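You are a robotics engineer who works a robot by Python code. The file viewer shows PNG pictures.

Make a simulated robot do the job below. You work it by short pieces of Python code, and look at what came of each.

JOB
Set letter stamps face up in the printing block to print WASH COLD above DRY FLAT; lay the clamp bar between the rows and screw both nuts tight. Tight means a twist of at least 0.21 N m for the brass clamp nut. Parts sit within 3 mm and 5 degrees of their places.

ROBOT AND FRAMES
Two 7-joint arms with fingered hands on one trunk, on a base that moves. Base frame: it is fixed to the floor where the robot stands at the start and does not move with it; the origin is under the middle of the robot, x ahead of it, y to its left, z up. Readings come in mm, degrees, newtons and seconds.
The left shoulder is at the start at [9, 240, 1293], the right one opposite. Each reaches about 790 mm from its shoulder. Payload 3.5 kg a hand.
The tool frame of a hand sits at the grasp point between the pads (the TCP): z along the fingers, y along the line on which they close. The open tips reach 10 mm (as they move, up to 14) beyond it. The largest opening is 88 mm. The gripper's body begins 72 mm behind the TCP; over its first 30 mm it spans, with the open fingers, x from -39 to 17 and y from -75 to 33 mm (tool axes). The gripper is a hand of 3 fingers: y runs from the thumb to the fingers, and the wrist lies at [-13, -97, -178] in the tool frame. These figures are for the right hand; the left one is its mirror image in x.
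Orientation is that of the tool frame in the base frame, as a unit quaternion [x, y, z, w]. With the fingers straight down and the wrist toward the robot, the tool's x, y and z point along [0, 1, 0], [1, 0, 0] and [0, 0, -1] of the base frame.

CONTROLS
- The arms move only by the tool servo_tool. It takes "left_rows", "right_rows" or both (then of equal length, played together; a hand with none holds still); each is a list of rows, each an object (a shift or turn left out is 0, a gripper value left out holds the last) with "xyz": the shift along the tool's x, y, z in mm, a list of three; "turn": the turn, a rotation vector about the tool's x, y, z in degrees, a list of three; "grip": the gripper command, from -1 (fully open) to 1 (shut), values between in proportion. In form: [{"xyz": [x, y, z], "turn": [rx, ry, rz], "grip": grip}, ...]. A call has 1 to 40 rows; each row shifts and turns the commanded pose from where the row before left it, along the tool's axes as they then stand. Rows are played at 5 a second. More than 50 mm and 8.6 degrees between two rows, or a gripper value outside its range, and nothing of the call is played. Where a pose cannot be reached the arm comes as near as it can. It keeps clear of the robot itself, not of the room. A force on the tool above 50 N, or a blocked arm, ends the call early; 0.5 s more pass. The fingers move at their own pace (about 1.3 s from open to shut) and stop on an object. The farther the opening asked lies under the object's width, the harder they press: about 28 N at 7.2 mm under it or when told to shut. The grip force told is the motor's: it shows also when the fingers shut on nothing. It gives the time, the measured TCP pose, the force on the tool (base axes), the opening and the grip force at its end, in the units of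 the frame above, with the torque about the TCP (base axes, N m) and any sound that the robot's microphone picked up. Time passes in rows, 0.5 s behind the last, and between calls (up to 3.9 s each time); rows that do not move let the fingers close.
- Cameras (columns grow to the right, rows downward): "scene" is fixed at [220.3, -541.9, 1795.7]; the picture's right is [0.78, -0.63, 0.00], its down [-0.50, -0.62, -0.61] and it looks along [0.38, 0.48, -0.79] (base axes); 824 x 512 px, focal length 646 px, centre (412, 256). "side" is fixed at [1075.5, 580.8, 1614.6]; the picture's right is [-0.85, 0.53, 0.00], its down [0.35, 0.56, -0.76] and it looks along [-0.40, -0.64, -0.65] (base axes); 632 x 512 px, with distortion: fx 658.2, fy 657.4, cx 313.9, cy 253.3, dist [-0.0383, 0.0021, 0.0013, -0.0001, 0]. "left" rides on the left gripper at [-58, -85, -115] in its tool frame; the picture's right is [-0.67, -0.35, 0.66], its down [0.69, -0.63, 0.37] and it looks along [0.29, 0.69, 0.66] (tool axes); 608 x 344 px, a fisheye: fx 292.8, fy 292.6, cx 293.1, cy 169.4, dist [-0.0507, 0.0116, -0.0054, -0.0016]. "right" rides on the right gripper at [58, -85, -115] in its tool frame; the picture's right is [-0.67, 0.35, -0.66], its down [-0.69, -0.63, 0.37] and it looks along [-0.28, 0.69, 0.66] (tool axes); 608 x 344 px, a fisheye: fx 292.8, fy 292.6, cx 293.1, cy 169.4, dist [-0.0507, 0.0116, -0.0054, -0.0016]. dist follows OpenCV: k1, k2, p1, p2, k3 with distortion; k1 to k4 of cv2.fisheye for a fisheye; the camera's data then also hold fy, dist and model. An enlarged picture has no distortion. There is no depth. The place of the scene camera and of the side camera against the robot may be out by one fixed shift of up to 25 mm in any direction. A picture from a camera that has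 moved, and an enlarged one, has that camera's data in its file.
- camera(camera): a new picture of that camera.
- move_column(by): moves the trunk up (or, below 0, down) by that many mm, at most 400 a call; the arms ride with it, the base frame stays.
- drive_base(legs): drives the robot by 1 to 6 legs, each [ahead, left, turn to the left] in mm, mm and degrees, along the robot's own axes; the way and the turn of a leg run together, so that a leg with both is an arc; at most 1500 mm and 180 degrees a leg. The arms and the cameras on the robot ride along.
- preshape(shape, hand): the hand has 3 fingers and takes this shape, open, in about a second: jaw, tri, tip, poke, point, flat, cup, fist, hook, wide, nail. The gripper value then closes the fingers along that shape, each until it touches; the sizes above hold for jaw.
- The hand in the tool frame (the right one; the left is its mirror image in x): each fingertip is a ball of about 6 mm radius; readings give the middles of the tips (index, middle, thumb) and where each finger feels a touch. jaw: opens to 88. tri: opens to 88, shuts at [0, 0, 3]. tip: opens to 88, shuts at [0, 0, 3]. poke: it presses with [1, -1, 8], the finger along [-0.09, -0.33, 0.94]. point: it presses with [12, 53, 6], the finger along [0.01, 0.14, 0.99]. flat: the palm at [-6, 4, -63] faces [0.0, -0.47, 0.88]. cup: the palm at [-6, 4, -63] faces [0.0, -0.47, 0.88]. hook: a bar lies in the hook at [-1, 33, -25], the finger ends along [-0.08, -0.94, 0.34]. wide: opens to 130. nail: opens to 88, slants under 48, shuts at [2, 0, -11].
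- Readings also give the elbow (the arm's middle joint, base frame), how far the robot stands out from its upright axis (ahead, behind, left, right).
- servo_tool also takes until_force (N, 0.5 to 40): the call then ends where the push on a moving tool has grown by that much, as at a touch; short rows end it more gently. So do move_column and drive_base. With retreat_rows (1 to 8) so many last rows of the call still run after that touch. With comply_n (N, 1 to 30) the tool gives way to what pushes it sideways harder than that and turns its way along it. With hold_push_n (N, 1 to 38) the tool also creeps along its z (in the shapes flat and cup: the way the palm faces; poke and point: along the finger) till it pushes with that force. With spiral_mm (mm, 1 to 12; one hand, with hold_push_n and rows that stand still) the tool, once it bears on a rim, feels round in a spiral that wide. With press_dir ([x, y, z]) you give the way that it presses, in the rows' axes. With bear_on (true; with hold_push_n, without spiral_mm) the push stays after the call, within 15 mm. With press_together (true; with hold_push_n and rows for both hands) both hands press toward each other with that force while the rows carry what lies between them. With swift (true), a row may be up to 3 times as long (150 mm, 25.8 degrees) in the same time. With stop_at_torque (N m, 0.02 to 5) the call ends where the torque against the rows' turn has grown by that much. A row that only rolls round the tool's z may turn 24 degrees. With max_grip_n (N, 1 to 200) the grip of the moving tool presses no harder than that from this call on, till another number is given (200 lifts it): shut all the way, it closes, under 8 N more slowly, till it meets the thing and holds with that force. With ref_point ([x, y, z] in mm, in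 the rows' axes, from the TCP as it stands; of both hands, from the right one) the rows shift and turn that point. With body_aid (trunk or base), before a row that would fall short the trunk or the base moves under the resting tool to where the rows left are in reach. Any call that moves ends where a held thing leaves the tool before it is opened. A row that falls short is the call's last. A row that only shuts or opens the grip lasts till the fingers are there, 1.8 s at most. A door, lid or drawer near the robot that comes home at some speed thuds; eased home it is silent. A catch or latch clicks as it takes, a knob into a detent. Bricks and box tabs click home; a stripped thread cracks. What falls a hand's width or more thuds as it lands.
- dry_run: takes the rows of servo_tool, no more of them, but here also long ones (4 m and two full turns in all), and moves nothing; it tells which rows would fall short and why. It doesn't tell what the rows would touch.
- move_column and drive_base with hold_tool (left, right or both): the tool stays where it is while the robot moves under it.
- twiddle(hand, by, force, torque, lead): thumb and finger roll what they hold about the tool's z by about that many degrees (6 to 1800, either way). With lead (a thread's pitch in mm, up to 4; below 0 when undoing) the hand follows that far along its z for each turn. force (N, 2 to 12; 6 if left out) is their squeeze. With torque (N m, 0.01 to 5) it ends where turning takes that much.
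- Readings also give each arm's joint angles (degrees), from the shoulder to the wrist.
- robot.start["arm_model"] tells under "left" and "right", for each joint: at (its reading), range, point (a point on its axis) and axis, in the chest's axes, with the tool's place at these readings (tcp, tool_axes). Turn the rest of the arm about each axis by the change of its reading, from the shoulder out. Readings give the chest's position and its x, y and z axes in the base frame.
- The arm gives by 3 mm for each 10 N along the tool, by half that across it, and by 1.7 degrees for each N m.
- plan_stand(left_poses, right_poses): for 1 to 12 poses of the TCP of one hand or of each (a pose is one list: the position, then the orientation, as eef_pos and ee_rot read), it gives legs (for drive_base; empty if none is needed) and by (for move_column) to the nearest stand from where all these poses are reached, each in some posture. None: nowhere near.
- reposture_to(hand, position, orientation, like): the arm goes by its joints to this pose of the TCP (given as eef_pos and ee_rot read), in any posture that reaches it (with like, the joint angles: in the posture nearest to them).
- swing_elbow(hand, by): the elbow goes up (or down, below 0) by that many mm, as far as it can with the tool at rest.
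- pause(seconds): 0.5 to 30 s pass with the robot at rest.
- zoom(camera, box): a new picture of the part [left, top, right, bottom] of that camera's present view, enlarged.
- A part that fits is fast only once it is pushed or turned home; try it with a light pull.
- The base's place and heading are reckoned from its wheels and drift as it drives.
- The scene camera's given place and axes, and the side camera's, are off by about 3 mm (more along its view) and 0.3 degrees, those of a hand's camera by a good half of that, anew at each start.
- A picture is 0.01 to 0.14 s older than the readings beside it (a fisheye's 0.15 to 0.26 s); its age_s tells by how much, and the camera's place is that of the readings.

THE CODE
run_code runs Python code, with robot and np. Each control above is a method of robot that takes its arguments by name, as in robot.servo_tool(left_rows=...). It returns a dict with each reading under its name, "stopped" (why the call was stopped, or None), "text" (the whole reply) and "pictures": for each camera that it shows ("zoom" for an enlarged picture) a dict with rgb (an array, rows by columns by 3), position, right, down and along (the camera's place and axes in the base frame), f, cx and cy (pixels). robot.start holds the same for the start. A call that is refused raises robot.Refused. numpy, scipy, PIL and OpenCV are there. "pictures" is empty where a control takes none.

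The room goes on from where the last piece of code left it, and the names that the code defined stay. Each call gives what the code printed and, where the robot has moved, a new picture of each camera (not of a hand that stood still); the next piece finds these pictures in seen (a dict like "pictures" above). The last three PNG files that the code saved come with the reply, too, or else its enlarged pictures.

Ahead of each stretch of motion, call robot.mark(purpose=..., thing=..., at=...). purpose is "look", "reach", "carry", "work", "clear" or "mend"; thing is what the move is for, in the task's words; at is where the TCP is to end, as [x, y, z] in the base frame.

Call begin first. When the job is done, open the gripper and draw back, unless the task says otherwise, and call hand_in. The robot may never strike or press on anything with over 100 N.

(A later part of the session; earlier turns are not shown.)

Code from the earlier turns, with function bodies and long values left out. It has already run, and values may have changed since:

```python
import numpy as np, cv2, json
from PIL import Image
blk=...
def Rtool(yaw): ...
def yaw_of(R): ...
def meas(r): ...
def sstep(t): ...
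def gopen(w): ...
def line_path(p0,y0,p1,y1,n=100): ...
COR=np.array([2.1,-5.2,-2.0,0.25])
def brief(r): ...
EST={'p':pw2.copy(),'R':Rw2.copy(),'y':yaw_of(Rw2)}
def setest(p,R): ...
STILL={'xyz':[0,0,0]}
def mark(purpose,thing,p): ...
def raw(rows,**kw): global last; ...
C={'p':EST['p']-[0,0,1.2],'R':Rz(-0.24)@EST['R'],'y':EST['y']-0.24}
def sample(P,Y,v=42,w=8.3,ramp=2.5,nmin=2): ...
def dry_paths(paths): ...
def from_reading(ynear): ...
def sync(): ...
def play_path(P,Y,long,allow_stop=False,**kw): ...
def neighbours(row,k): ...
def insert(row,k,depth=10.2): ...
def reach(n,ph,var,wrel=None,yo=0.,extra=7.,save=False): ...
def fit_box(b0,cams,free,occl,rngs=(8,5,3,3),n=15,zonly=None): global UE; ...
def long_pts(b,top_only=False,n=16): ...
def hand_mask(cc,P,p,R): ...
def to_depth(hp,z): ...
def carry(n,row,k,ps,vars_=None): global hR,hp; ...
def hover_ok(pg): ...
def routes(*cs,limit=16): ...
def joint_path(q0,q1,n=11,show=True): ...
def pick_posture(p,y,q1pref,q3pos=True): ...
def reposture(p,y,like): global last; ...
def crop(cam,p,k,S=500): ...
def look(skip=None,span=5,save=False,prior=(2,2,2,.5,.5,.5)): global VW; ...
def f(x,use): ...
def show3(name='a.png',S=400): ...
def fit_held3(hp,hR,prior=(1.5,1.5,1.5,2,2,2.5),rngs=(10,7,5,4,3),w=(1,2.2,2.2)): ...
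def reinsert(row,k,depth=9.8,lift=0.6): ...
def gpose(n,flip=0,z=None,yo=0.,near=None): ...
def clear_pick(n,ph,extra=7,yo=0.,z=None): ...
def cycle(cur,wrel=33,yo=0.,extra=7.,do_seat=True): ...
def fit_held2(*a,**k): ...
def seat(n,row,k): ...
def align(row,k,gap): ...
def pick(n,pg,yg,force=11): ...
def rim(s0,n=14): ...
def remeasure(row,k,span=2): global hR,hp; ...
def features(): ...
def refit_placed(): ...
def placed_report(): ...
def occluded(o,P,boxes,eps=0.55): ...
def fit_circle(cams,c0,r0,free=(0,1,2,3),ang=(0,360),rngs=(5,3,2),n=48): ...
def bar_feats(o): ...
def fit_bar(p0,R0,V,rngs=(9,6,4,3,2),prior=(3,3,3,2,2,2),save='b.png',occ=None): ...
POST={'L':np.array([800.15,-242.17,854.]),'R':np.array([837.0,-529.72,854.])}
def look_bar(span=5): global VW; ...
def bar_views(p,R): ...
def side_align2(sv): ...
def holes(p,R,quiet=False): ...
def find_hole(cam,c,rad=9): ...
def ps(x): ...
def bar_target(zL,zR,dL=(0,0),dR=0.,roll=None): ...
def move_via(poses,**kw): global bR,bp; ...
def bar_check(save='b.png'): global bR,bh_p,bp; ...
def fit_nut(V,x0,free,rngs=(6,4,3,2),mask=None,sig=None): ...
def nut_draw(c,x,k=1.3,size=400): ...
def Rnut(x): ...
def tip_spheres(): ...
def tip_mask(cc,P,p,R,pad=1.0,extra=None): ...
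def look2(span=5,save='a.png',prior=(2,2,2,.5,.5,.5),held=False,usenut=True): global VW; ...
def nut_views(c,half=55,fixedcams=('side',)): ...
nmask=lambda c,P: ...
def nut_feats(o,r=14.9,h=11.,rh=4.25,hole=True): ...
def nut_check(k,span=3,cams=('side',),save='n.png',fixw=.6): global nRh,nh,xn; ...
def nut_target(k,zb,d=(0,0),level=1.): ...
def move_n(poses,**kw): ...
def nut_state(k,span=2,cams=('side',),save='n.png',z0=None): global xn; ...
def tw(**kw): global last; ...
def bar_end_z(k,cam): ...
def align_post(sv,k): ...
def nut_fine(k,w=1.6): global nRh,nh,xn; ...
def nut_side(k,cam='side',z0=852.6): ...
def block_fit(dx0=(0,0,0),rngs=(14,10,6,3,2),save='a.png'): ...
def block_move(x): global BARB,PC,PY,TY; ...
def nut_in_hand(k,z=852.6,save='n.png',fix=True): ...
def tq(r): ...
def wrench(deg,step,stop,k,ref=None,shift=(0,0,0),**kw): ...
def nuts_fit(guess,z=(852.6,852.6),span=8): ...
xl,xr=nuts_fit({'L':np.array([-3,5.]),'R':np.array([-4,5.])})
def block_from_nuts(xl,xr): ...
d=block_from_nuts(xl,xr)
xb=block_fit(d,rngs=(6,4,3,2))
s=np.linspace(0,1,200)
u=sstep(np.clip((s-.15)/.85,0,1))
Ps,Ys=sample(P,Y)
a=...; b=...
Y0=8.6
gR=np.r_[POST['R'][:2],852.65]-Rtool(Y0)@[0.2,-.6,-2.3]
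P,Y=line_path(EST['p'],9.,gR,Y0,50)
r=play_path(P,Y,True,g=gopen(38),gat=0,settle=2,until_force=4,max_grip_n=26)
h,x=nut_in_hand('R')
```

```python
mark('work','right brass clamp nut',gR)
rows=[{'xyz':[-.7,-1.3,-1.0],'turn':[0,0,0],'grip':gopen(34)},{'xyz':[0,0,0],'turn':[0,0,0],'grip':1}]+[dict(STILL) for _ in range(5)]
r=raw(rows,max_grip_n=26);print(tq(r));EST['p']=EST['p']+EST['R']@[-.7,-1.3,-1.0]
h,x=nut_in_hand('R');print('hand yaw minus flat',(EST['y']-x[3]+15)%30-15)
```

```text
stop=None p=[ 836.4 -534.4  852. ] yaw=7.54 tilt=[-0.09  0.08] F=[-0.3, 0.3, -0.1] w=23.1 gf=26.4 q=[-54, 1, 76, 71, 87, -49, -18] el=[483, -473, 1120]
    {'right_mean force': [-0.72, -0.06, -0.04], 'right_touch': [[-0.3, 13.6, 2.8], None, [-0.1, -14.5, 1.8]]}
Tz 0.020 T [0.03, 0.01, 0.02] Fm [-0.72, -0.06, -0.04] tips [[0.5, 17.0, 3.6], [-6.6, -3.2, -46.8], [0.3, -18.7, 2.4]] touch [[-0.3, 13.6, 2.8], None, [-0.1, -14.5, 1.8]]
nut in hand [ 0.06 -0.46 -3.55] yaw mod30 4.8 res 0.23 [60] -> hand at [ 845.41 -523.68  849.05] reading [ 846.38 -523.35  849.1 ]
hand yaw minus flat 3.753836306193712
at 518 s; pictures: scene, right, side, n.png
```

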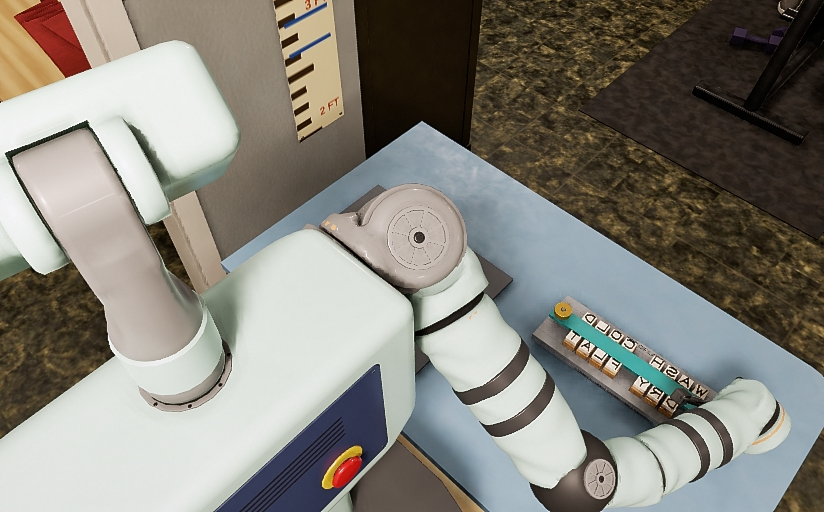

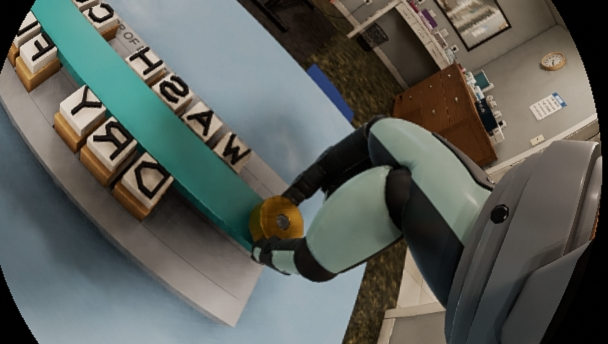

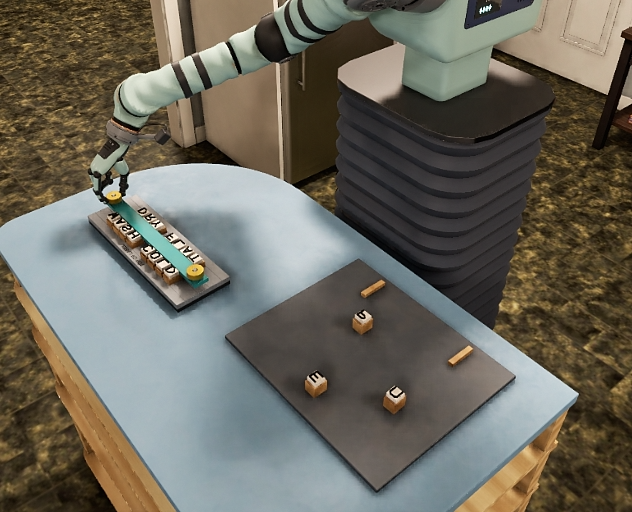

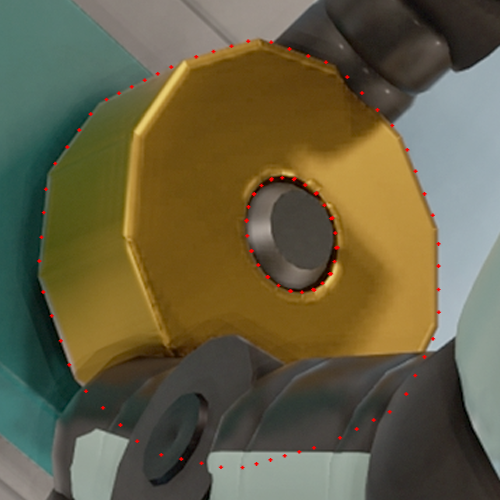

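```python
r=wrench(12,2,0.29,'R',ref=[0.2,-0.4,0.])
h,x=nut_in_hand('R');print('hand yaw minus flat',(EST['y']-x[3]+15)%30-15);a=nut_side('R');b=nut_side('L')
```

```text
stop=None p=[ 835.6 -535.2  853.2] yaw=-3.97 tilt=[0. 0.] F=[2.1, -1.1, -0.4] w=22.5 gf=26.6 q=[-54, -1, 76, 77, 71, -47, 4] el=[472, -471, 1115]
    {'right_mean force': [1.28, 0.94, -0.36], 'right_touch': [[0.0, 15.5, 3.1], None, [-1.8, -14.6, 2.0]]}
Tz 0.240 T [0.0, -0.01, 0.24] Fm [1.28, 0.94, -0.36] tips [[0.5, 17.0, 3.6], [-7.3, -2.4, -49.4], [-2.5, -17.2, 2.4]] touch [[0.0, 15.5, 3.1], None, [-1.8, -14.6, 2.0]]
turned -11.5
nut in hand [ 0.46 -0.13 -3.14] yaw mod30 3.8 res 0.27 [59] -> hand at [ 845.05 -524.15  849.46] reading [ 845.6  -524.16  850.3 ]
hand yaw minus flat -6.709894111669449
R side top z 852.68 yaw mod30 4.3 res 0.32 [68]
L side top z 852.94 yaw mod30 8.3 res 0.32 [84]
at 520 s; pictures: scene, right, side, n.png
```

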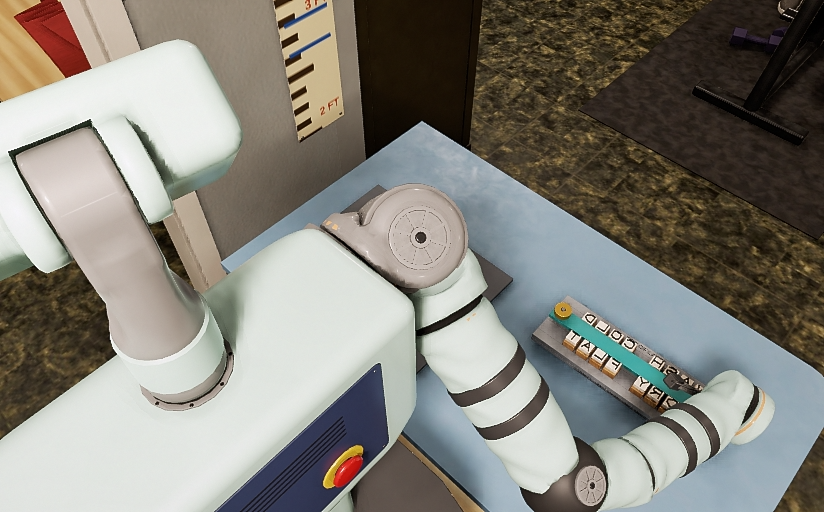

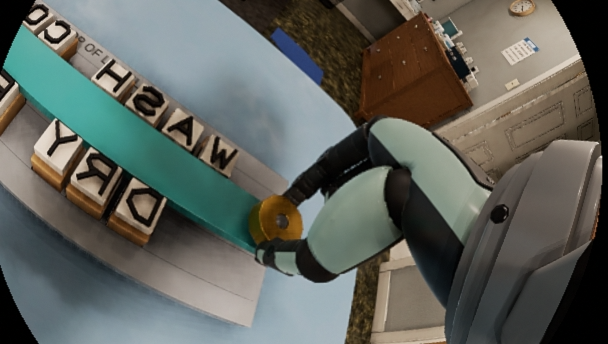

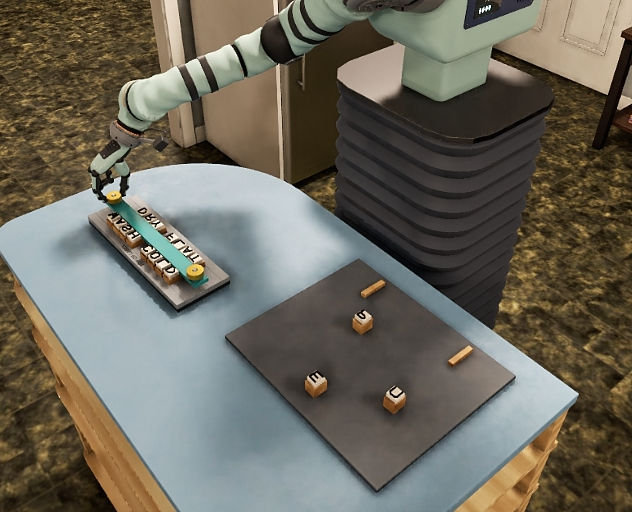

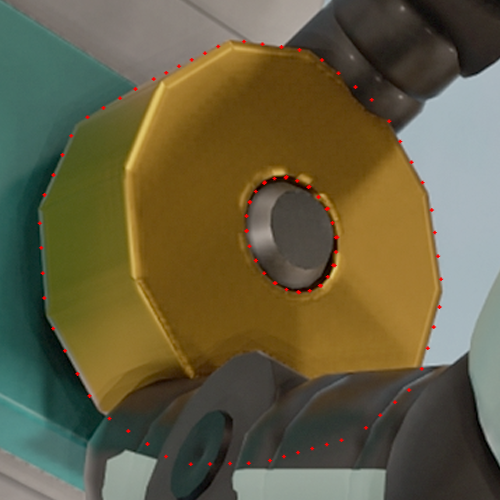

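```python
r=wrench(4.5,1.5,None,'R',ref=[0.4,-0.2,0.],shift=(0.5,0,0))
h,x=nut_in_hand('R');print('hand yaw minus flat',(EST['y']-x[3]+15)%30-15);a=nut_side('R');b=nut_side('L')
```

```text
stop=None p=[ 835.3 -535.2  853.3] yaw=-8.60 tilt=[-0.01 -0.16] F=[0.9, -0.9, -0.7] w=22.2 gf=26.0 q=[-54, -2, 75, 79, 65, -47, 13] el=[470, -472, 1114]
    {'right_mean force': [1.33, -1.53, -1.47], 'right_touch': [[-0.4, 14.4, 3.6], None, [-1.2, -15.5, 1.7]]}
Tz 0.240 T [0.0, -0.01, 0.24] Fm [1.33, -1.53, -1.47] tips [[0.5, 17.0, 3.6], [-7.3, -2.4, -49.4], [-1.0, -17.3, 1.8]] touch [[-0.4, 14.4, 3.6], None, [-1.2, -15.5, 1.7]]
turned -4.6
nut in hand [ 0.65  0.14 -2.88] yaw mod30 0.6 res 0.27 [60] -> hand at [ 844.72 -524.31  849.72] reading [ 845.3  -524.17  850.4 ]
hand yaw minus flat -8.151376744006475
R side top z 852.66 yaw mod30 30.0 res 0.36 [69]
L side top z 852.94 yaw mod30 8.4 res 0.32 [84]
at 521 s; pictures: scene, right, side, n.png
```

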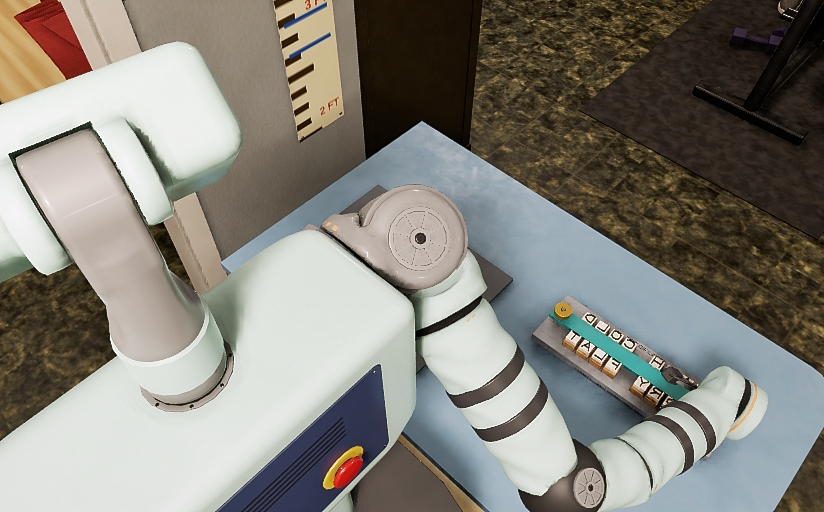

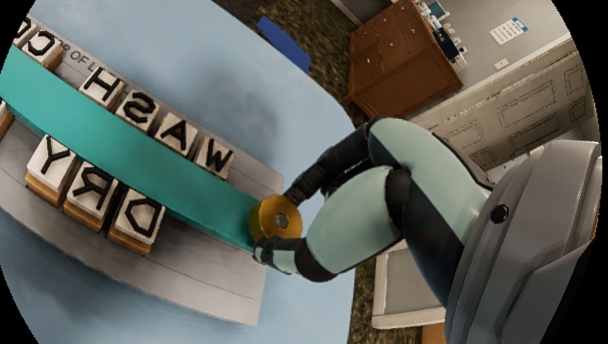

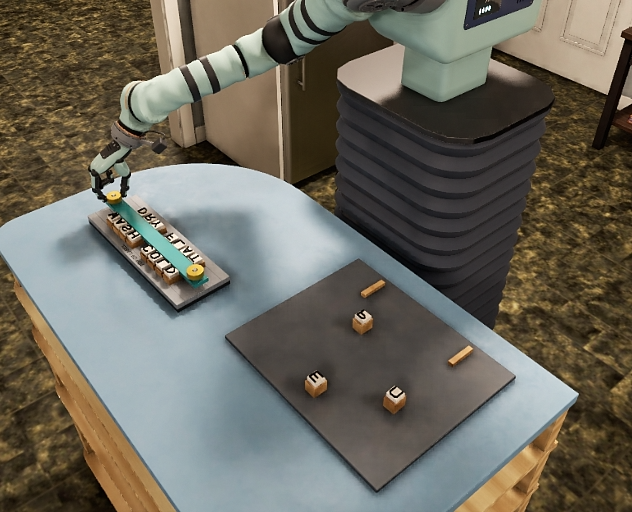

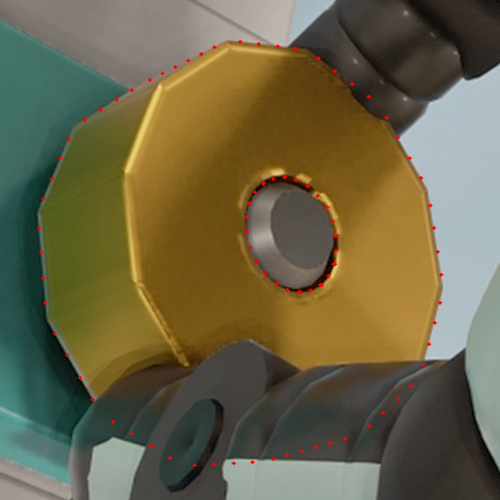

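```python
def regrip(k,back,shift=(0,0,0)):
    global h,x
    n=max(1,int(np.ceil(abs(back)/12)))
    rows=[{'xyz':[0,0,0],'turn':[0,0,0],'grip':gopen(35)}]+[{'xyz':[float(v)/n for v in shift],'turn':[0,0,-back/n]} for _ in range(n)]+[dict(STILL)]
    r=raw(rows);assert not r['stopped'];setest(EST['p']+EST['R']@np.array(shift,float),Rtool(EST['y']+back));sync()
    h,x=nut_in_hand(k);print('hand yaw minus flat',(EST['y']-x[3]+15)%30-15,tq(r))
regrip('R',14.,(0.2,0.3,0))
```

```text
stop=None p=[ 834.5 -536.1  853.6] yaw=5.03 tilt=[0.08 0.08] F=[0.2, -1.3, 0.6] w=35.6 gf=0.2 q=[-57, 1, 72, 73, 85, -46, -13] el=[477, -480, 1124]
nut in hand [ 0.35  1.63 -1.54] yaw mod30 3.4 res 0.21 [73] -> hand at [ 843.36 -524.21  851.06] reading [ 844.51 -525.08  850.7 ]
hand yaw minus flat 3.1049127902661695 Tz 0.010 T [0.01, 0.03, 0.01] Fm None tips [[-0.3, 24.1, 2.7], [-7.3, -4.5, -40.4], [-0.6, -23.3, 2.1]] touch None
at 523 s; pictures: scene, right, side, n.png
```

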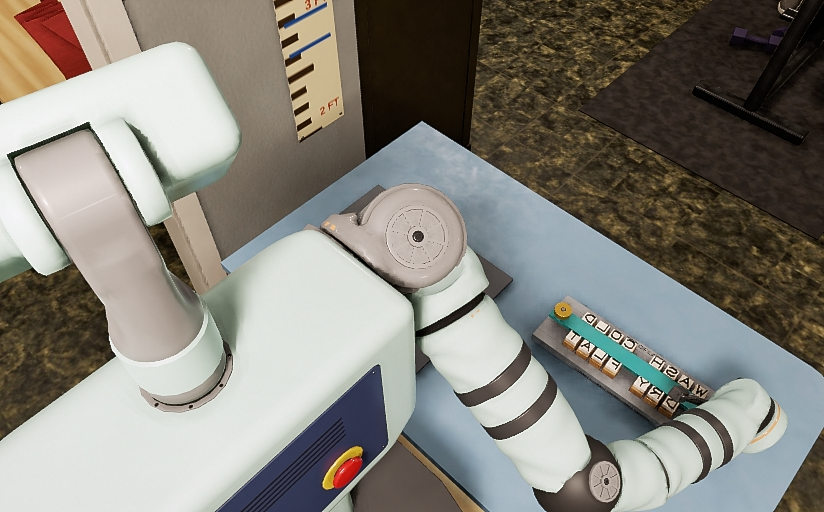

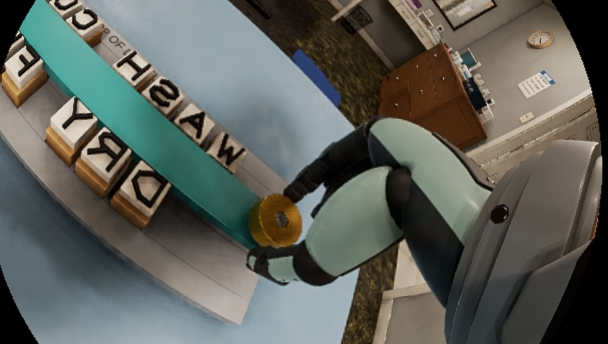

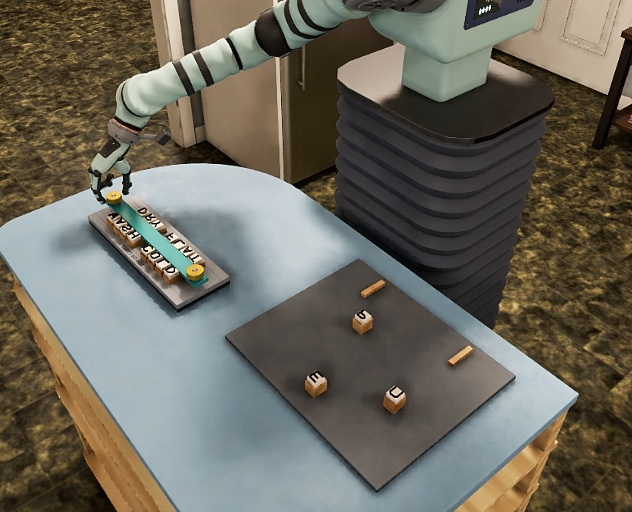

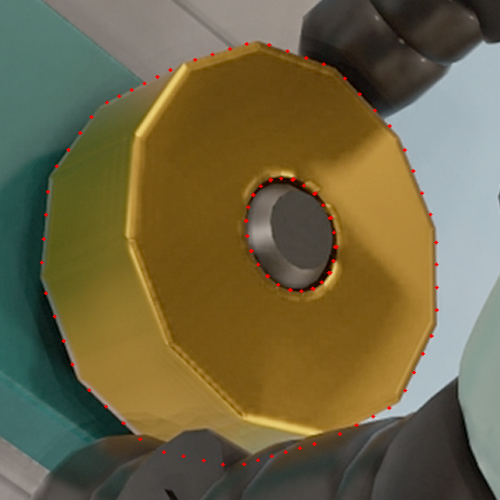

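```python
def pinch(k,shift,back=0.,N=27):
    global h,x
    rows=[{'xyz':[float(v) for v in shift],'turn':[0,0,-float(back)]},{'xyz':[0,0,0],'turn':[0,0,0],'grip':1}]+[dict(STILL) for _ in range(5)]
    r=raw(rows,max_grip_n=N);print(tq(r));from_y=yaw_of(meas(r)[1])+COR[3];y=from_y+360*round((EST['y']-from_y)/360)
    setest(EST['p']+EST['R']@np.array(shift,float),Rtool(y));sync()
    h,x=nut_in_hand(k);print('hand yaw minus flat',(EST['y']-x[3]+15)%30-15);return r
r=pinch('R',(0.1,1.6,0.9),3.)
```

```text
stop=None p=[ 835.5 -530.3  853.6] yaw=8.67 tilt=[0.22 0.26] F=[-2.5, 8.6, -0.8] w=21.8 gf=27.1 q=[-56, 2, 73, 71, 90, -47, -20] el=[484, -479, 1126]
    {'right_mean force': [-2.91, 7.12, 0.1], 'right_touch': [[2.5, 13.6, 2.8], None, [-1.4, -16.1, 1.8]]}
Tz 0.230 T [0.05, 0.01, 0.23] Fm [-2.91, 7.12, 0.1] tips [[4.2, 15.3, 3.3], [-7.0, -1.6, -48.9], [-1.9, -18.6, 2.3]] touch [[2.5, 13.6, 2.8], None, [-1.4, -16.1, 1.8]]
nut in hand [-4.06 -0.66 -2.79] yaw mod30 0.4 res 0.28 [52] -> hand at [ 844.91 -519.57  849.81] reading [ 845.41 -519.27  850.7 ]
hand yaw minus flat 9.260472677995523
at 525 s; pictures: scene, right, side, n.png
```

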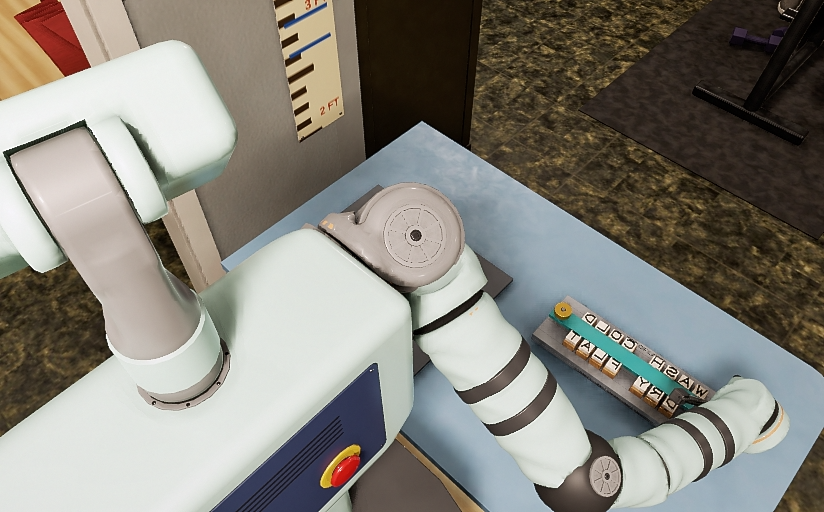

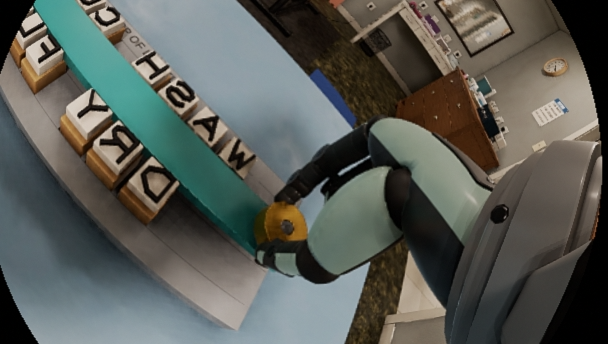

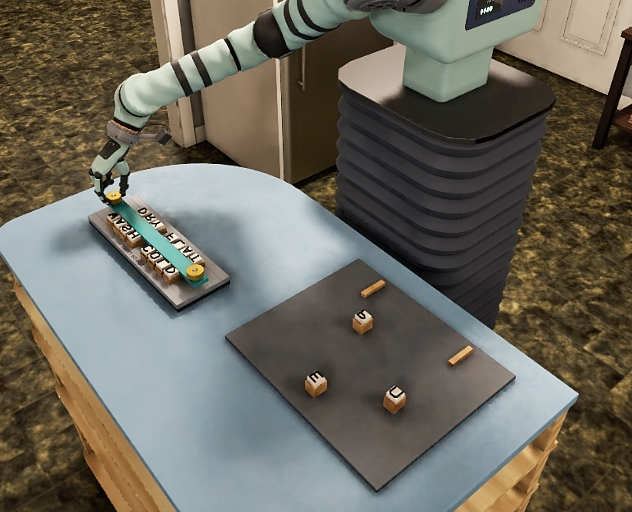

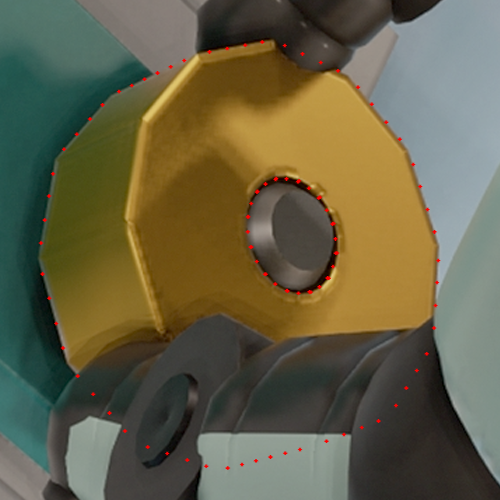

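```python
r=raw([{'xyz':[0,0,0],'turn':[0,0,0],'grip':gopen(38)},dict(STILL),dict(STILL)]);print(tq(r))
from_reading(8.);sync();h,x=nut_in_hand('R');print('hand yaw minus flat',(EST['y']-x[3]+15)%30-15);a=nut_side('R');b=nut_side('L')
Image.fromarray(np.hstack([a,b])).save('c.png')
```

```text
stop=None p=[ 836.4 -530.1  851.2] yaw=8.19 tilt=[-0.08 -0.09] F=[-2.5, -1.3, 0.0] w=39.7 gf=0.1 q=[-56, 2, 72, 72, 88, -47, -18] el=[482, -476, 1130]
    {'right_mean force': [0.91, 2.47, 0.48], 'right_touch': [None, None, [-2.3, -22.5, 1.6]]}
Tz 0.030 T [-0.03, 0.01, 0.03] Fm [0.91, 2.47, 0.48] tips [[0.3, 25.1, 4.1], [-6.7, -2.5, -40.4], [-0.3, -26.7, 2.1]] touch [None, None, [-2.3, -22.5, 1.6]]
nut in hand [-5.02 -6.6  -3.12] yaw mod30 28.0 res 0.24 [55] -> hand at [ 850.66 -517.69  849.46] reading [ 846.31 -519.05  848.3 ]
hand yaw minus flat 11.164765107774038
R side top z 853.44 yaw mod30 21.7 res 0.52 [34]
L side top z 853.96 yaw mod30 7.2 res 0.31 [84]
at 529 s; pictures: scene, right, side, n.png, c.png
```

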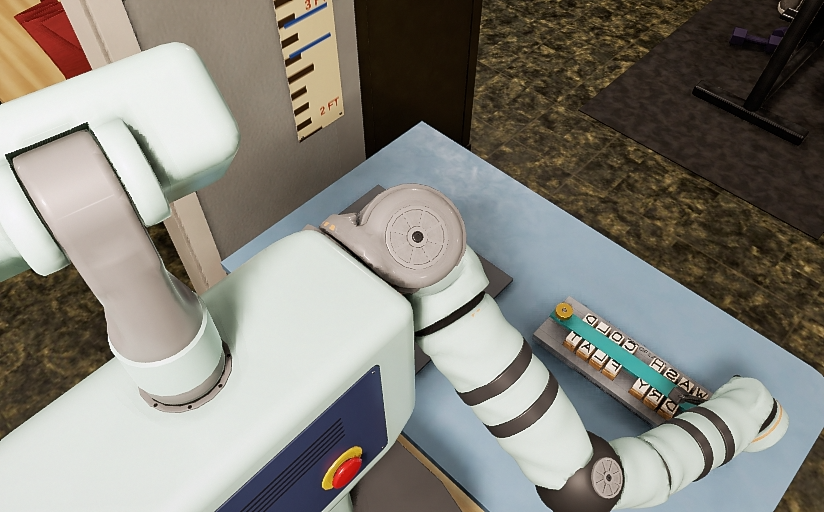

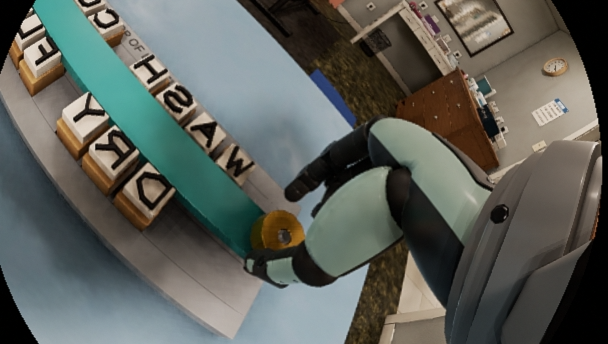

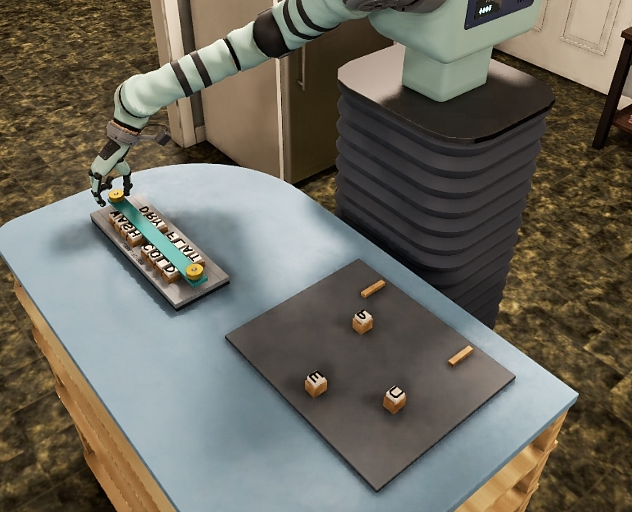

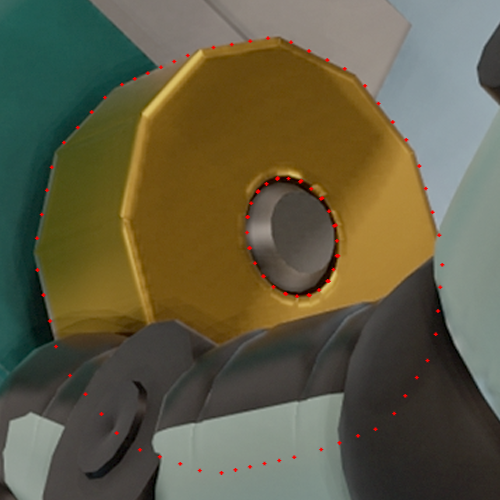

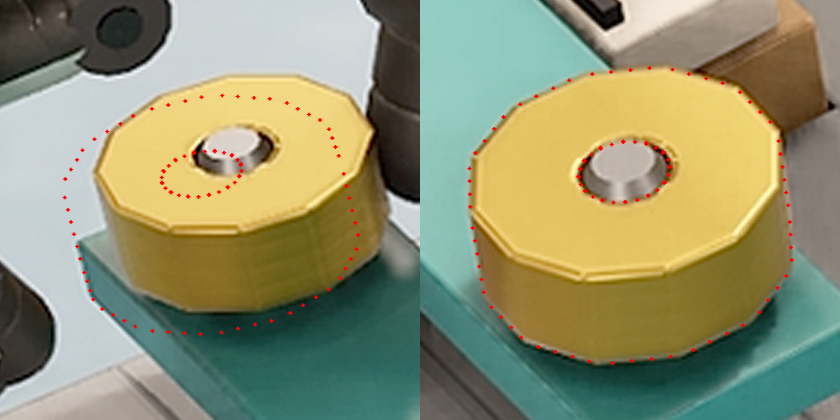

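```python
mark('mend','right brass clamp nut',gR+[-5,-2,0])
sh=np.array([-5.2,-6.0,-0.4]);rows=[{'xyz':[float(v) for v in sh*w],'turn':[0,0,8.7*w]} for w in(.5,.5)]+[dict(STILL) for _ in range(3)]
r=raw(rows);print(tq(r))
xl,xr=nuts_fit({'L':np.array([0,-1.5]),'R':np.array([-5,-2.])})
d=block_from_nuts(xl,xr);print(d);xb=block_fit(d,rngs=(6,4,3,2),save=None);block_move((d+xb)/2);print(POST,blk[:3])
from_reading(0.);sync();h,x=nut_in_hand('R',save='c.png');print('hand yaw minus flat',(EST['y']-x[3]+15)%30-15)
```

```text
stop=None p=[ 832.6 -541.4  852.5] yaw=-0.81 tilt=[ 0.4  -0.08] F=[-0.6, -0.9, 0.4] w=37.0 gf=0.0 q=[-57, 0, 72, 75, 78, -44, -4] el=[474, -479, 1124]
    {'right_mean force': [-0.56, 0.09, -0.04], 'right_touch': [None, None, [0.8, -18.1, 2.3]]}
Tz 0.020 T [0.0, 0.01, 0.02] Fm [-0.56, 0.09, -0.04] tips [[0.3, 25.1, 4.1], [-6.7, -2.5, -40.4], [0.2, -24.0, 1.8]] touch [None, None, [0.8, -18.1, 2.3]]
L [ 799.29 -239.12  852.53    5.41] res 0.35 [83, 83]
R [ 838.04 -533.87  851.83    8.04] res 0.41 [22, 1]
[-3.14 -6.04 -1.69]
block shift [-2.49 -2.24 -1.24] res 0.32 [33, 21, 25, 13] posts [ 799.29 -238.99  854.  ] [ 839.34 -526.39  854.  ]
{'L': array([ 799.52, -240.81,  854.  ]), 'R': array([ 838.46, -528.37,  854.  ])} [ 818.93 -384.51    7.74]
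nut in hand [ 3.15 -2.66 -3.08] yaw mod30 28.2 res 0.21 [70] -> hand at [ 841.15 -531.51  849.54] reading [ 842.7  -530.41  849.6 ]
hand yaw minus flat 1.989554460220372
at 530 s; pictures: scene, right, side, n.png, c.png
```

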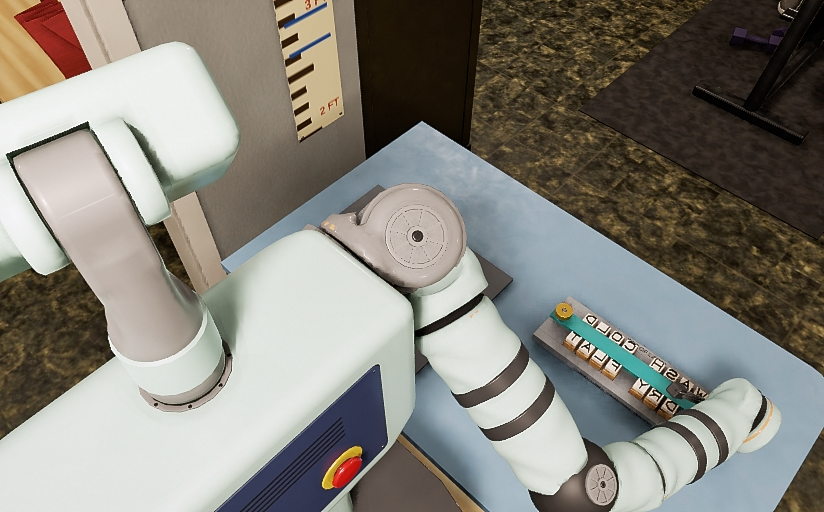

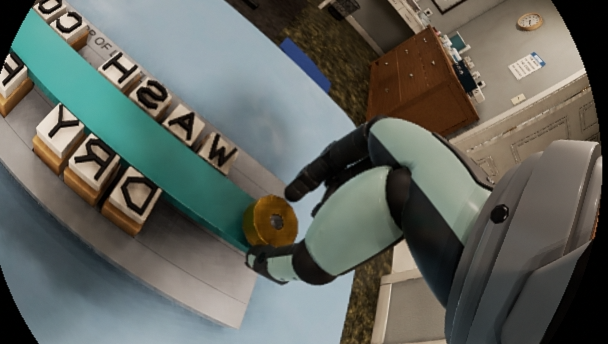

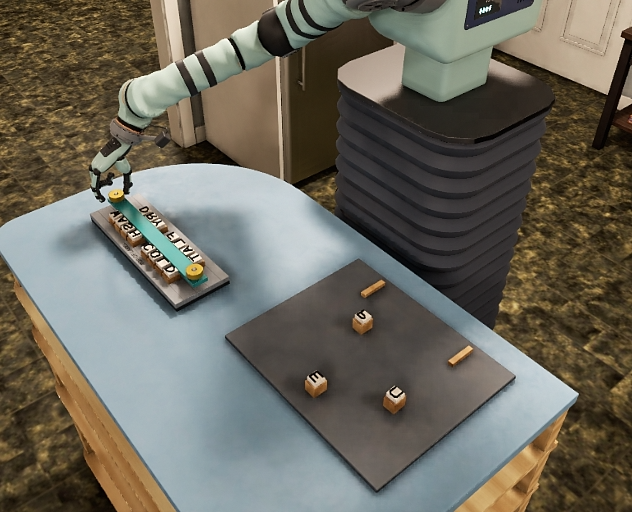

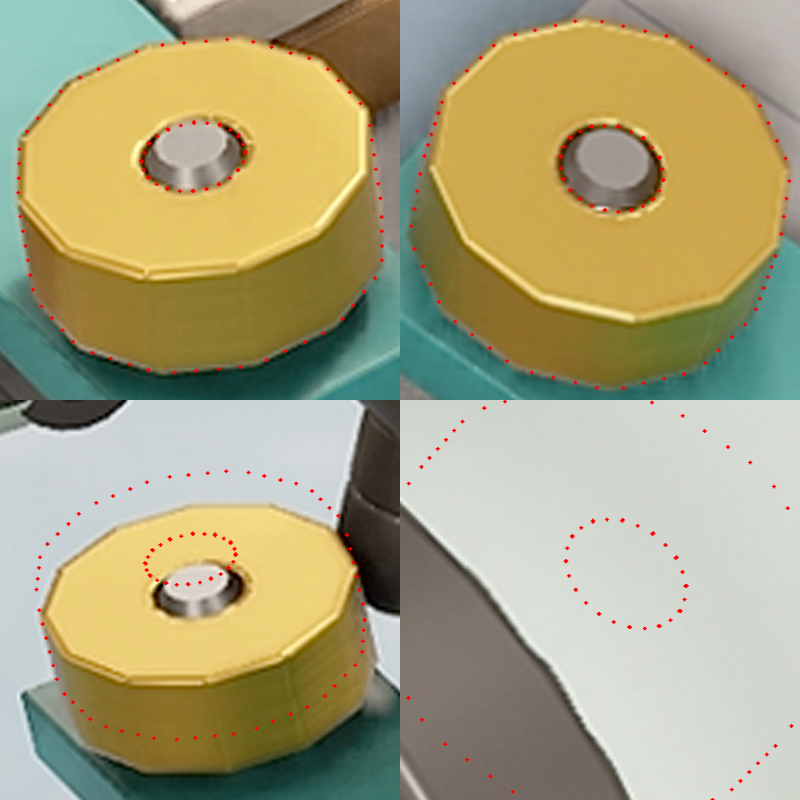

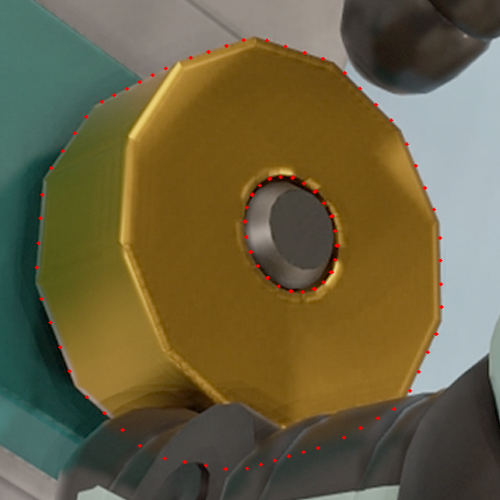

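```python
xb=block_fit((0.4,1.9,0.2),rngs=(6,4,3,2),save=None);block_move(xb);print(POST,blk[:3])
def nudge(k,sh,turn=0.,still=3):
    global h,x
    rows=[{'xyz':[float(v) for v in sh],'turn':[0,0,float(turn)]}]+[dict(STILL) for _ in range(still)];r=raw(rows);print(tq(r));y=EST['y']
    from_reading(y);sync();h,x=nut_in_hand(k);print('hand yaw minus flat',(EST['y']-x[3]+15)%30-15)
nudge('R',(2.6,-1.9,-.3))
```

```text
block shift [0.34 1.87 0.22] res 0.33 [33, 21, 26, 12] posts [ 799.3  -239.01  854.  ] [ 839.35 -526.42  854.  ]
{'L': array([ 799.3 , -239.01,  854.  ]), 'R': array([ 839.35, -526.42,  854.  ])} [ 819.27 -382.64    7.96]
stop=None p=[ 830.1 -536.5  853.6] yaw=-0.73 tilt=[ 0.32 -0.  ] F=[-0.3, -0.8, -0.3] w=38.5 gf=0.1 q=[-57, -1, 71, 76, 77, -44, -2] el=[471, -478, 1124]
    {'right_mean force': [-0.32, -0.06, -0.15]}
Tz 0.000 T [-0.02, -0.01, 0.0] Fm [-0.32, -0.06, -0.15] tips [[0.3, 25.1, 4.1], [-6.7, -2.5, -40.4], [0.4, -25.5, 2.6]] touch None
nut in hand [ 0.84 -0.53 -2.07] yaw mod30 28.2 res 0.23 [71] -> hand at [ 839.9  -527.26  850.53] reading [ 840.12 -525.56  850.7 ]
hand yaw minus flat 2.036435615768429
at 531 s; pictures: scene, side, n.png
```

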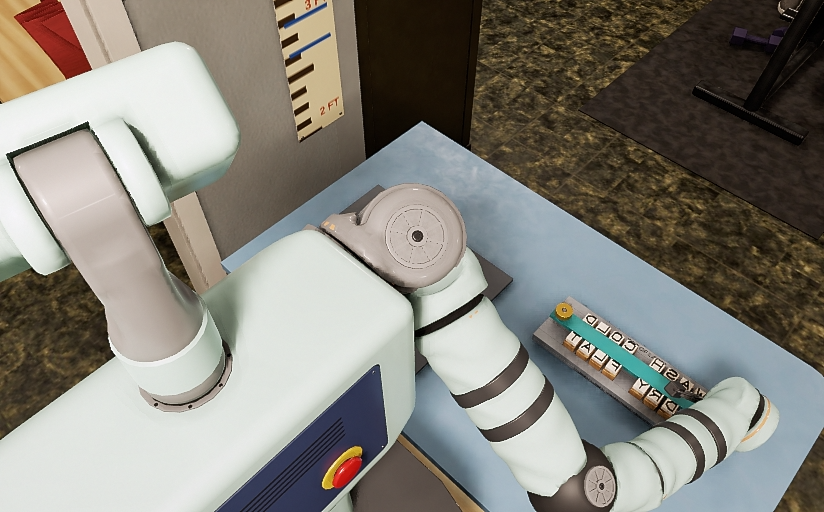

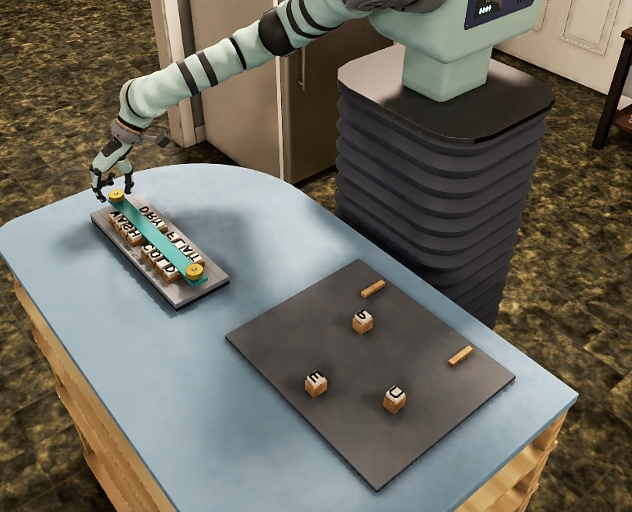

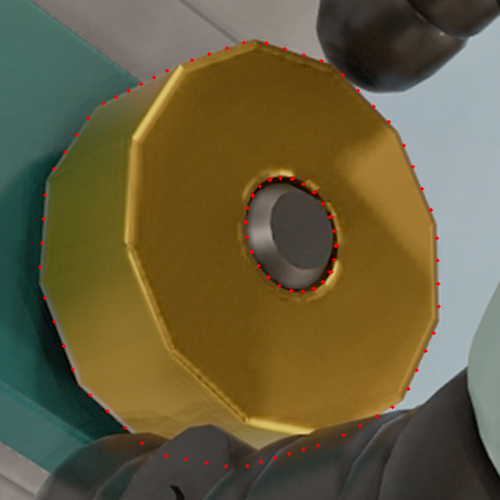

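```python
mark('work','right brass clamp nut',np.r_[POST['R'][:2],850.3])
nudge('R',(0.8,0,.4),turn=-2.)
```

```text
stop=None p=[ 831.  -536.5  853.6] yaw=1.30 tilt=[0.32 0.  ] F=[-0.1, 0.1, 0.0] w=38.5 gf=0.2 q=[-57, 0, 71, 75, 80, -44, -6] el=[470, -480, 1125]
    {'right_mean force': [0.17, 0.18, -0.38]}
Tz -0.020 T [0.01, -0.04, -0.02] Fm [0.17, 0.18, -0.38] tips [[0.3, 25.1, 4.1], [-6.7, -2.5, -40.4], [0.4, -25.5, 2.6]] touch None
nut in hand [-0.85 -1.76 -2.39] yaw mod30 28.2 res 0.22 [62] -> hand at [ 841.1  -525.51  850.22] reading [ 841.02 -525.54  850.7 ]
hand yaw minus flat 4.040632067926161
at 532 s; pictures: scene, side, n.png
```

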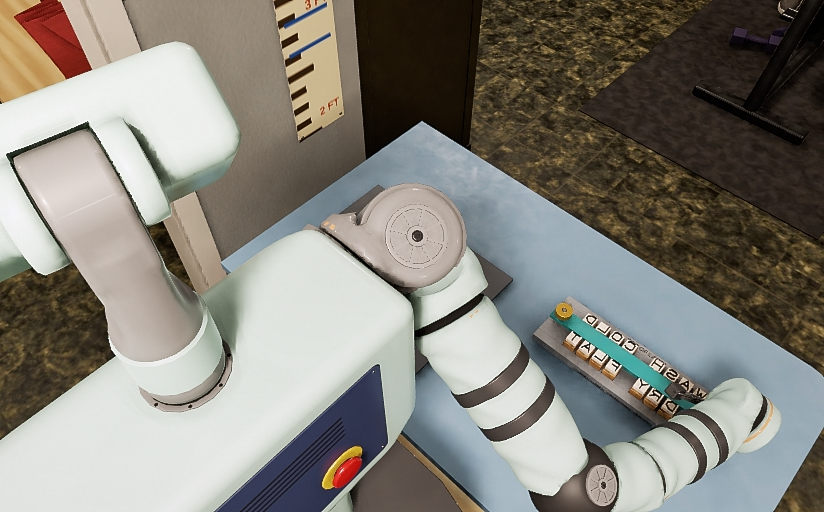

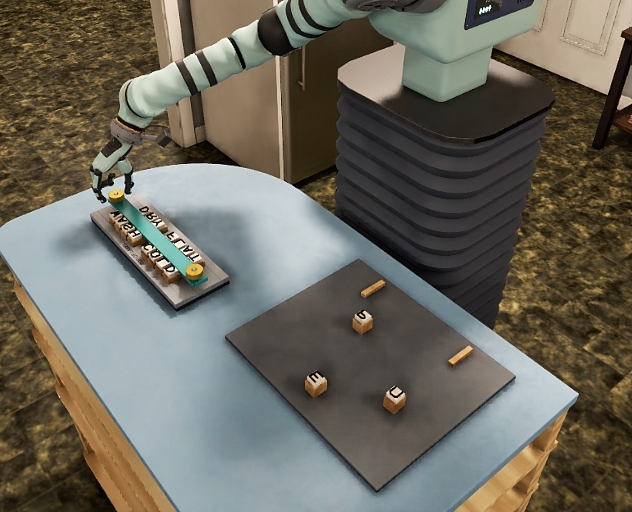

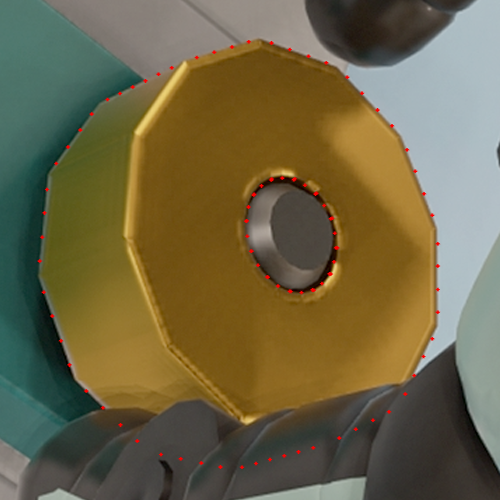

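```python
def stroke(k,deg,step,stop,pre=((0,0,0),0.),N=26,wopen=38):
    global h,x
    rows=[{'xyz':[float(v) for v in pre[0]],'turn':[0,0,float(pre[1])]},dict(STILL),{'xyz':[0,0,0],'turn':[0,0,0],'grip':1}]+[dict(STILL) for _ in range(3)]
    r=raw(rows,max_grip_n=N);print('closed:',tq(r));Fl=EST['R'].T@np.array(r['right_mean force']);ft=np.array(r['right_fingertips']);out=None
    if not r['stopped'] and abs(Fl[0])<2.5 and abs(ft[0,0]-ft[2,0])<3.2:
        n=int(round(deg/step));out=raw([{'xyz':[0,0,0],'turn':[0,0,float(step)]} for _ in range(n)],ref_point=[0.2,-.5,0.],stop_at_torque=stop);print('turned:',tq(out))
    r=raw([{'xyz':[0,0,0],'turn':[0,0,0],'grip':gopen(wopen)},dict(STILL),dict(STILL)]);print('open:',tq(r))
    y=EST['y'];from_reading(y);sync();h,x=nut_in_hand(k);print('hand yaw %.1f minus flat %.1f'%(EST['y'],(EST['y']-x[3]+15)%30-15));return out
o=stroke('R',24,6,0.30,pre=((-.2,-.6,0),1.))
a=nut_side('R');b=nut_side('L');Image.fromarray(np.hstack([a,b])).save('c.png')
```

```text
stop=None p=[ 829.7 -537.5  853.8] yaw=0.32 tilt=[ 0.08 -0.24] F=[-1.2, 0.2, 0.6] w=22.5 gf=25.8 q=[-57, -1, 71, 76, 78, -44, -4] el=[471, -478, 1125]
    {'right_mean force': [-0.33, 0.11, -0.02], 'right_touch': [[0.0, 15.0, 2.6], None, [0.0, -15.4, 1.5]]}
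closed: Tz 0.000 T [-0.01, 0.01, 0.0] Fm [-0.33, 0.11, -0.02] tips [[-0.1, 16.8, 2.2], [-7.2, -2.8, -46.7], [0.6, -18.1, 1.9]] touch [[0.0, 15.0, 2.6], None, [0.0, -15.4, 1.5]]
stop=None p=[ 830.8 -536.2  852.7] yaw=-23.41 tilt=[0.25 0.03] F=[2.3, 2.8, -0.6] w=22.4 gf=25.8 q=[-57, -2, 68, 84, 48, -48, 46] el=[468, -478, 1124]
    {'right_touch': [[0.7, 14.0, 3.2], None, [-5.6, -15.2, 1.8]]}
turned: Tz 0.280 T [0.0, 0.0, 0.28] Fm None tips [[2.0, 16.9, 3.1], [-6.5, -1.7, -48.8], [-6.7, -19.3, 1.8]] touch [[0.7, 14.0, 3.2], None, [-5.6, -15.2, 1.8]]
stop=None p=[ 830.7 -537.6  853.8] yaw=-23.51 tilt=[0.29 0.19] F=[-0.3, -0.5, -0.8] w=38.4 gf=0.1 q=[-57, -2, 68, 84, 48, -48, 46] el=[468, -478, 1124]
    {'right_mean force': [0.65, 0.76, 0.05]}
open: Tz 0.000 T [0.01, 0.0, 0.0] Fm [0.65, 0.76, 0.05] tips [[0.1, 23.8, 2.7], [-6.2, -2.7, -40.3], [-0.8, -26.4, 2.9]] touch None
nut in hand [-0.44  0.87 -2.  ] yaw mod30 25.0 res 0.23 [70] -> hand at [ 838.73 -525.68  850.6 ] reading [ 840.74 -526.65  850.9 ]
hand yaw -22.5 minus flat 12.5
R side top z 853.25 yaw mod30 25.4 res 0.32 [84]
L side top z 852.92 yaw mod30 7.0 res 0.33 [84]
at 537 s; pictures: scene, right, side, n.png, c.png
```

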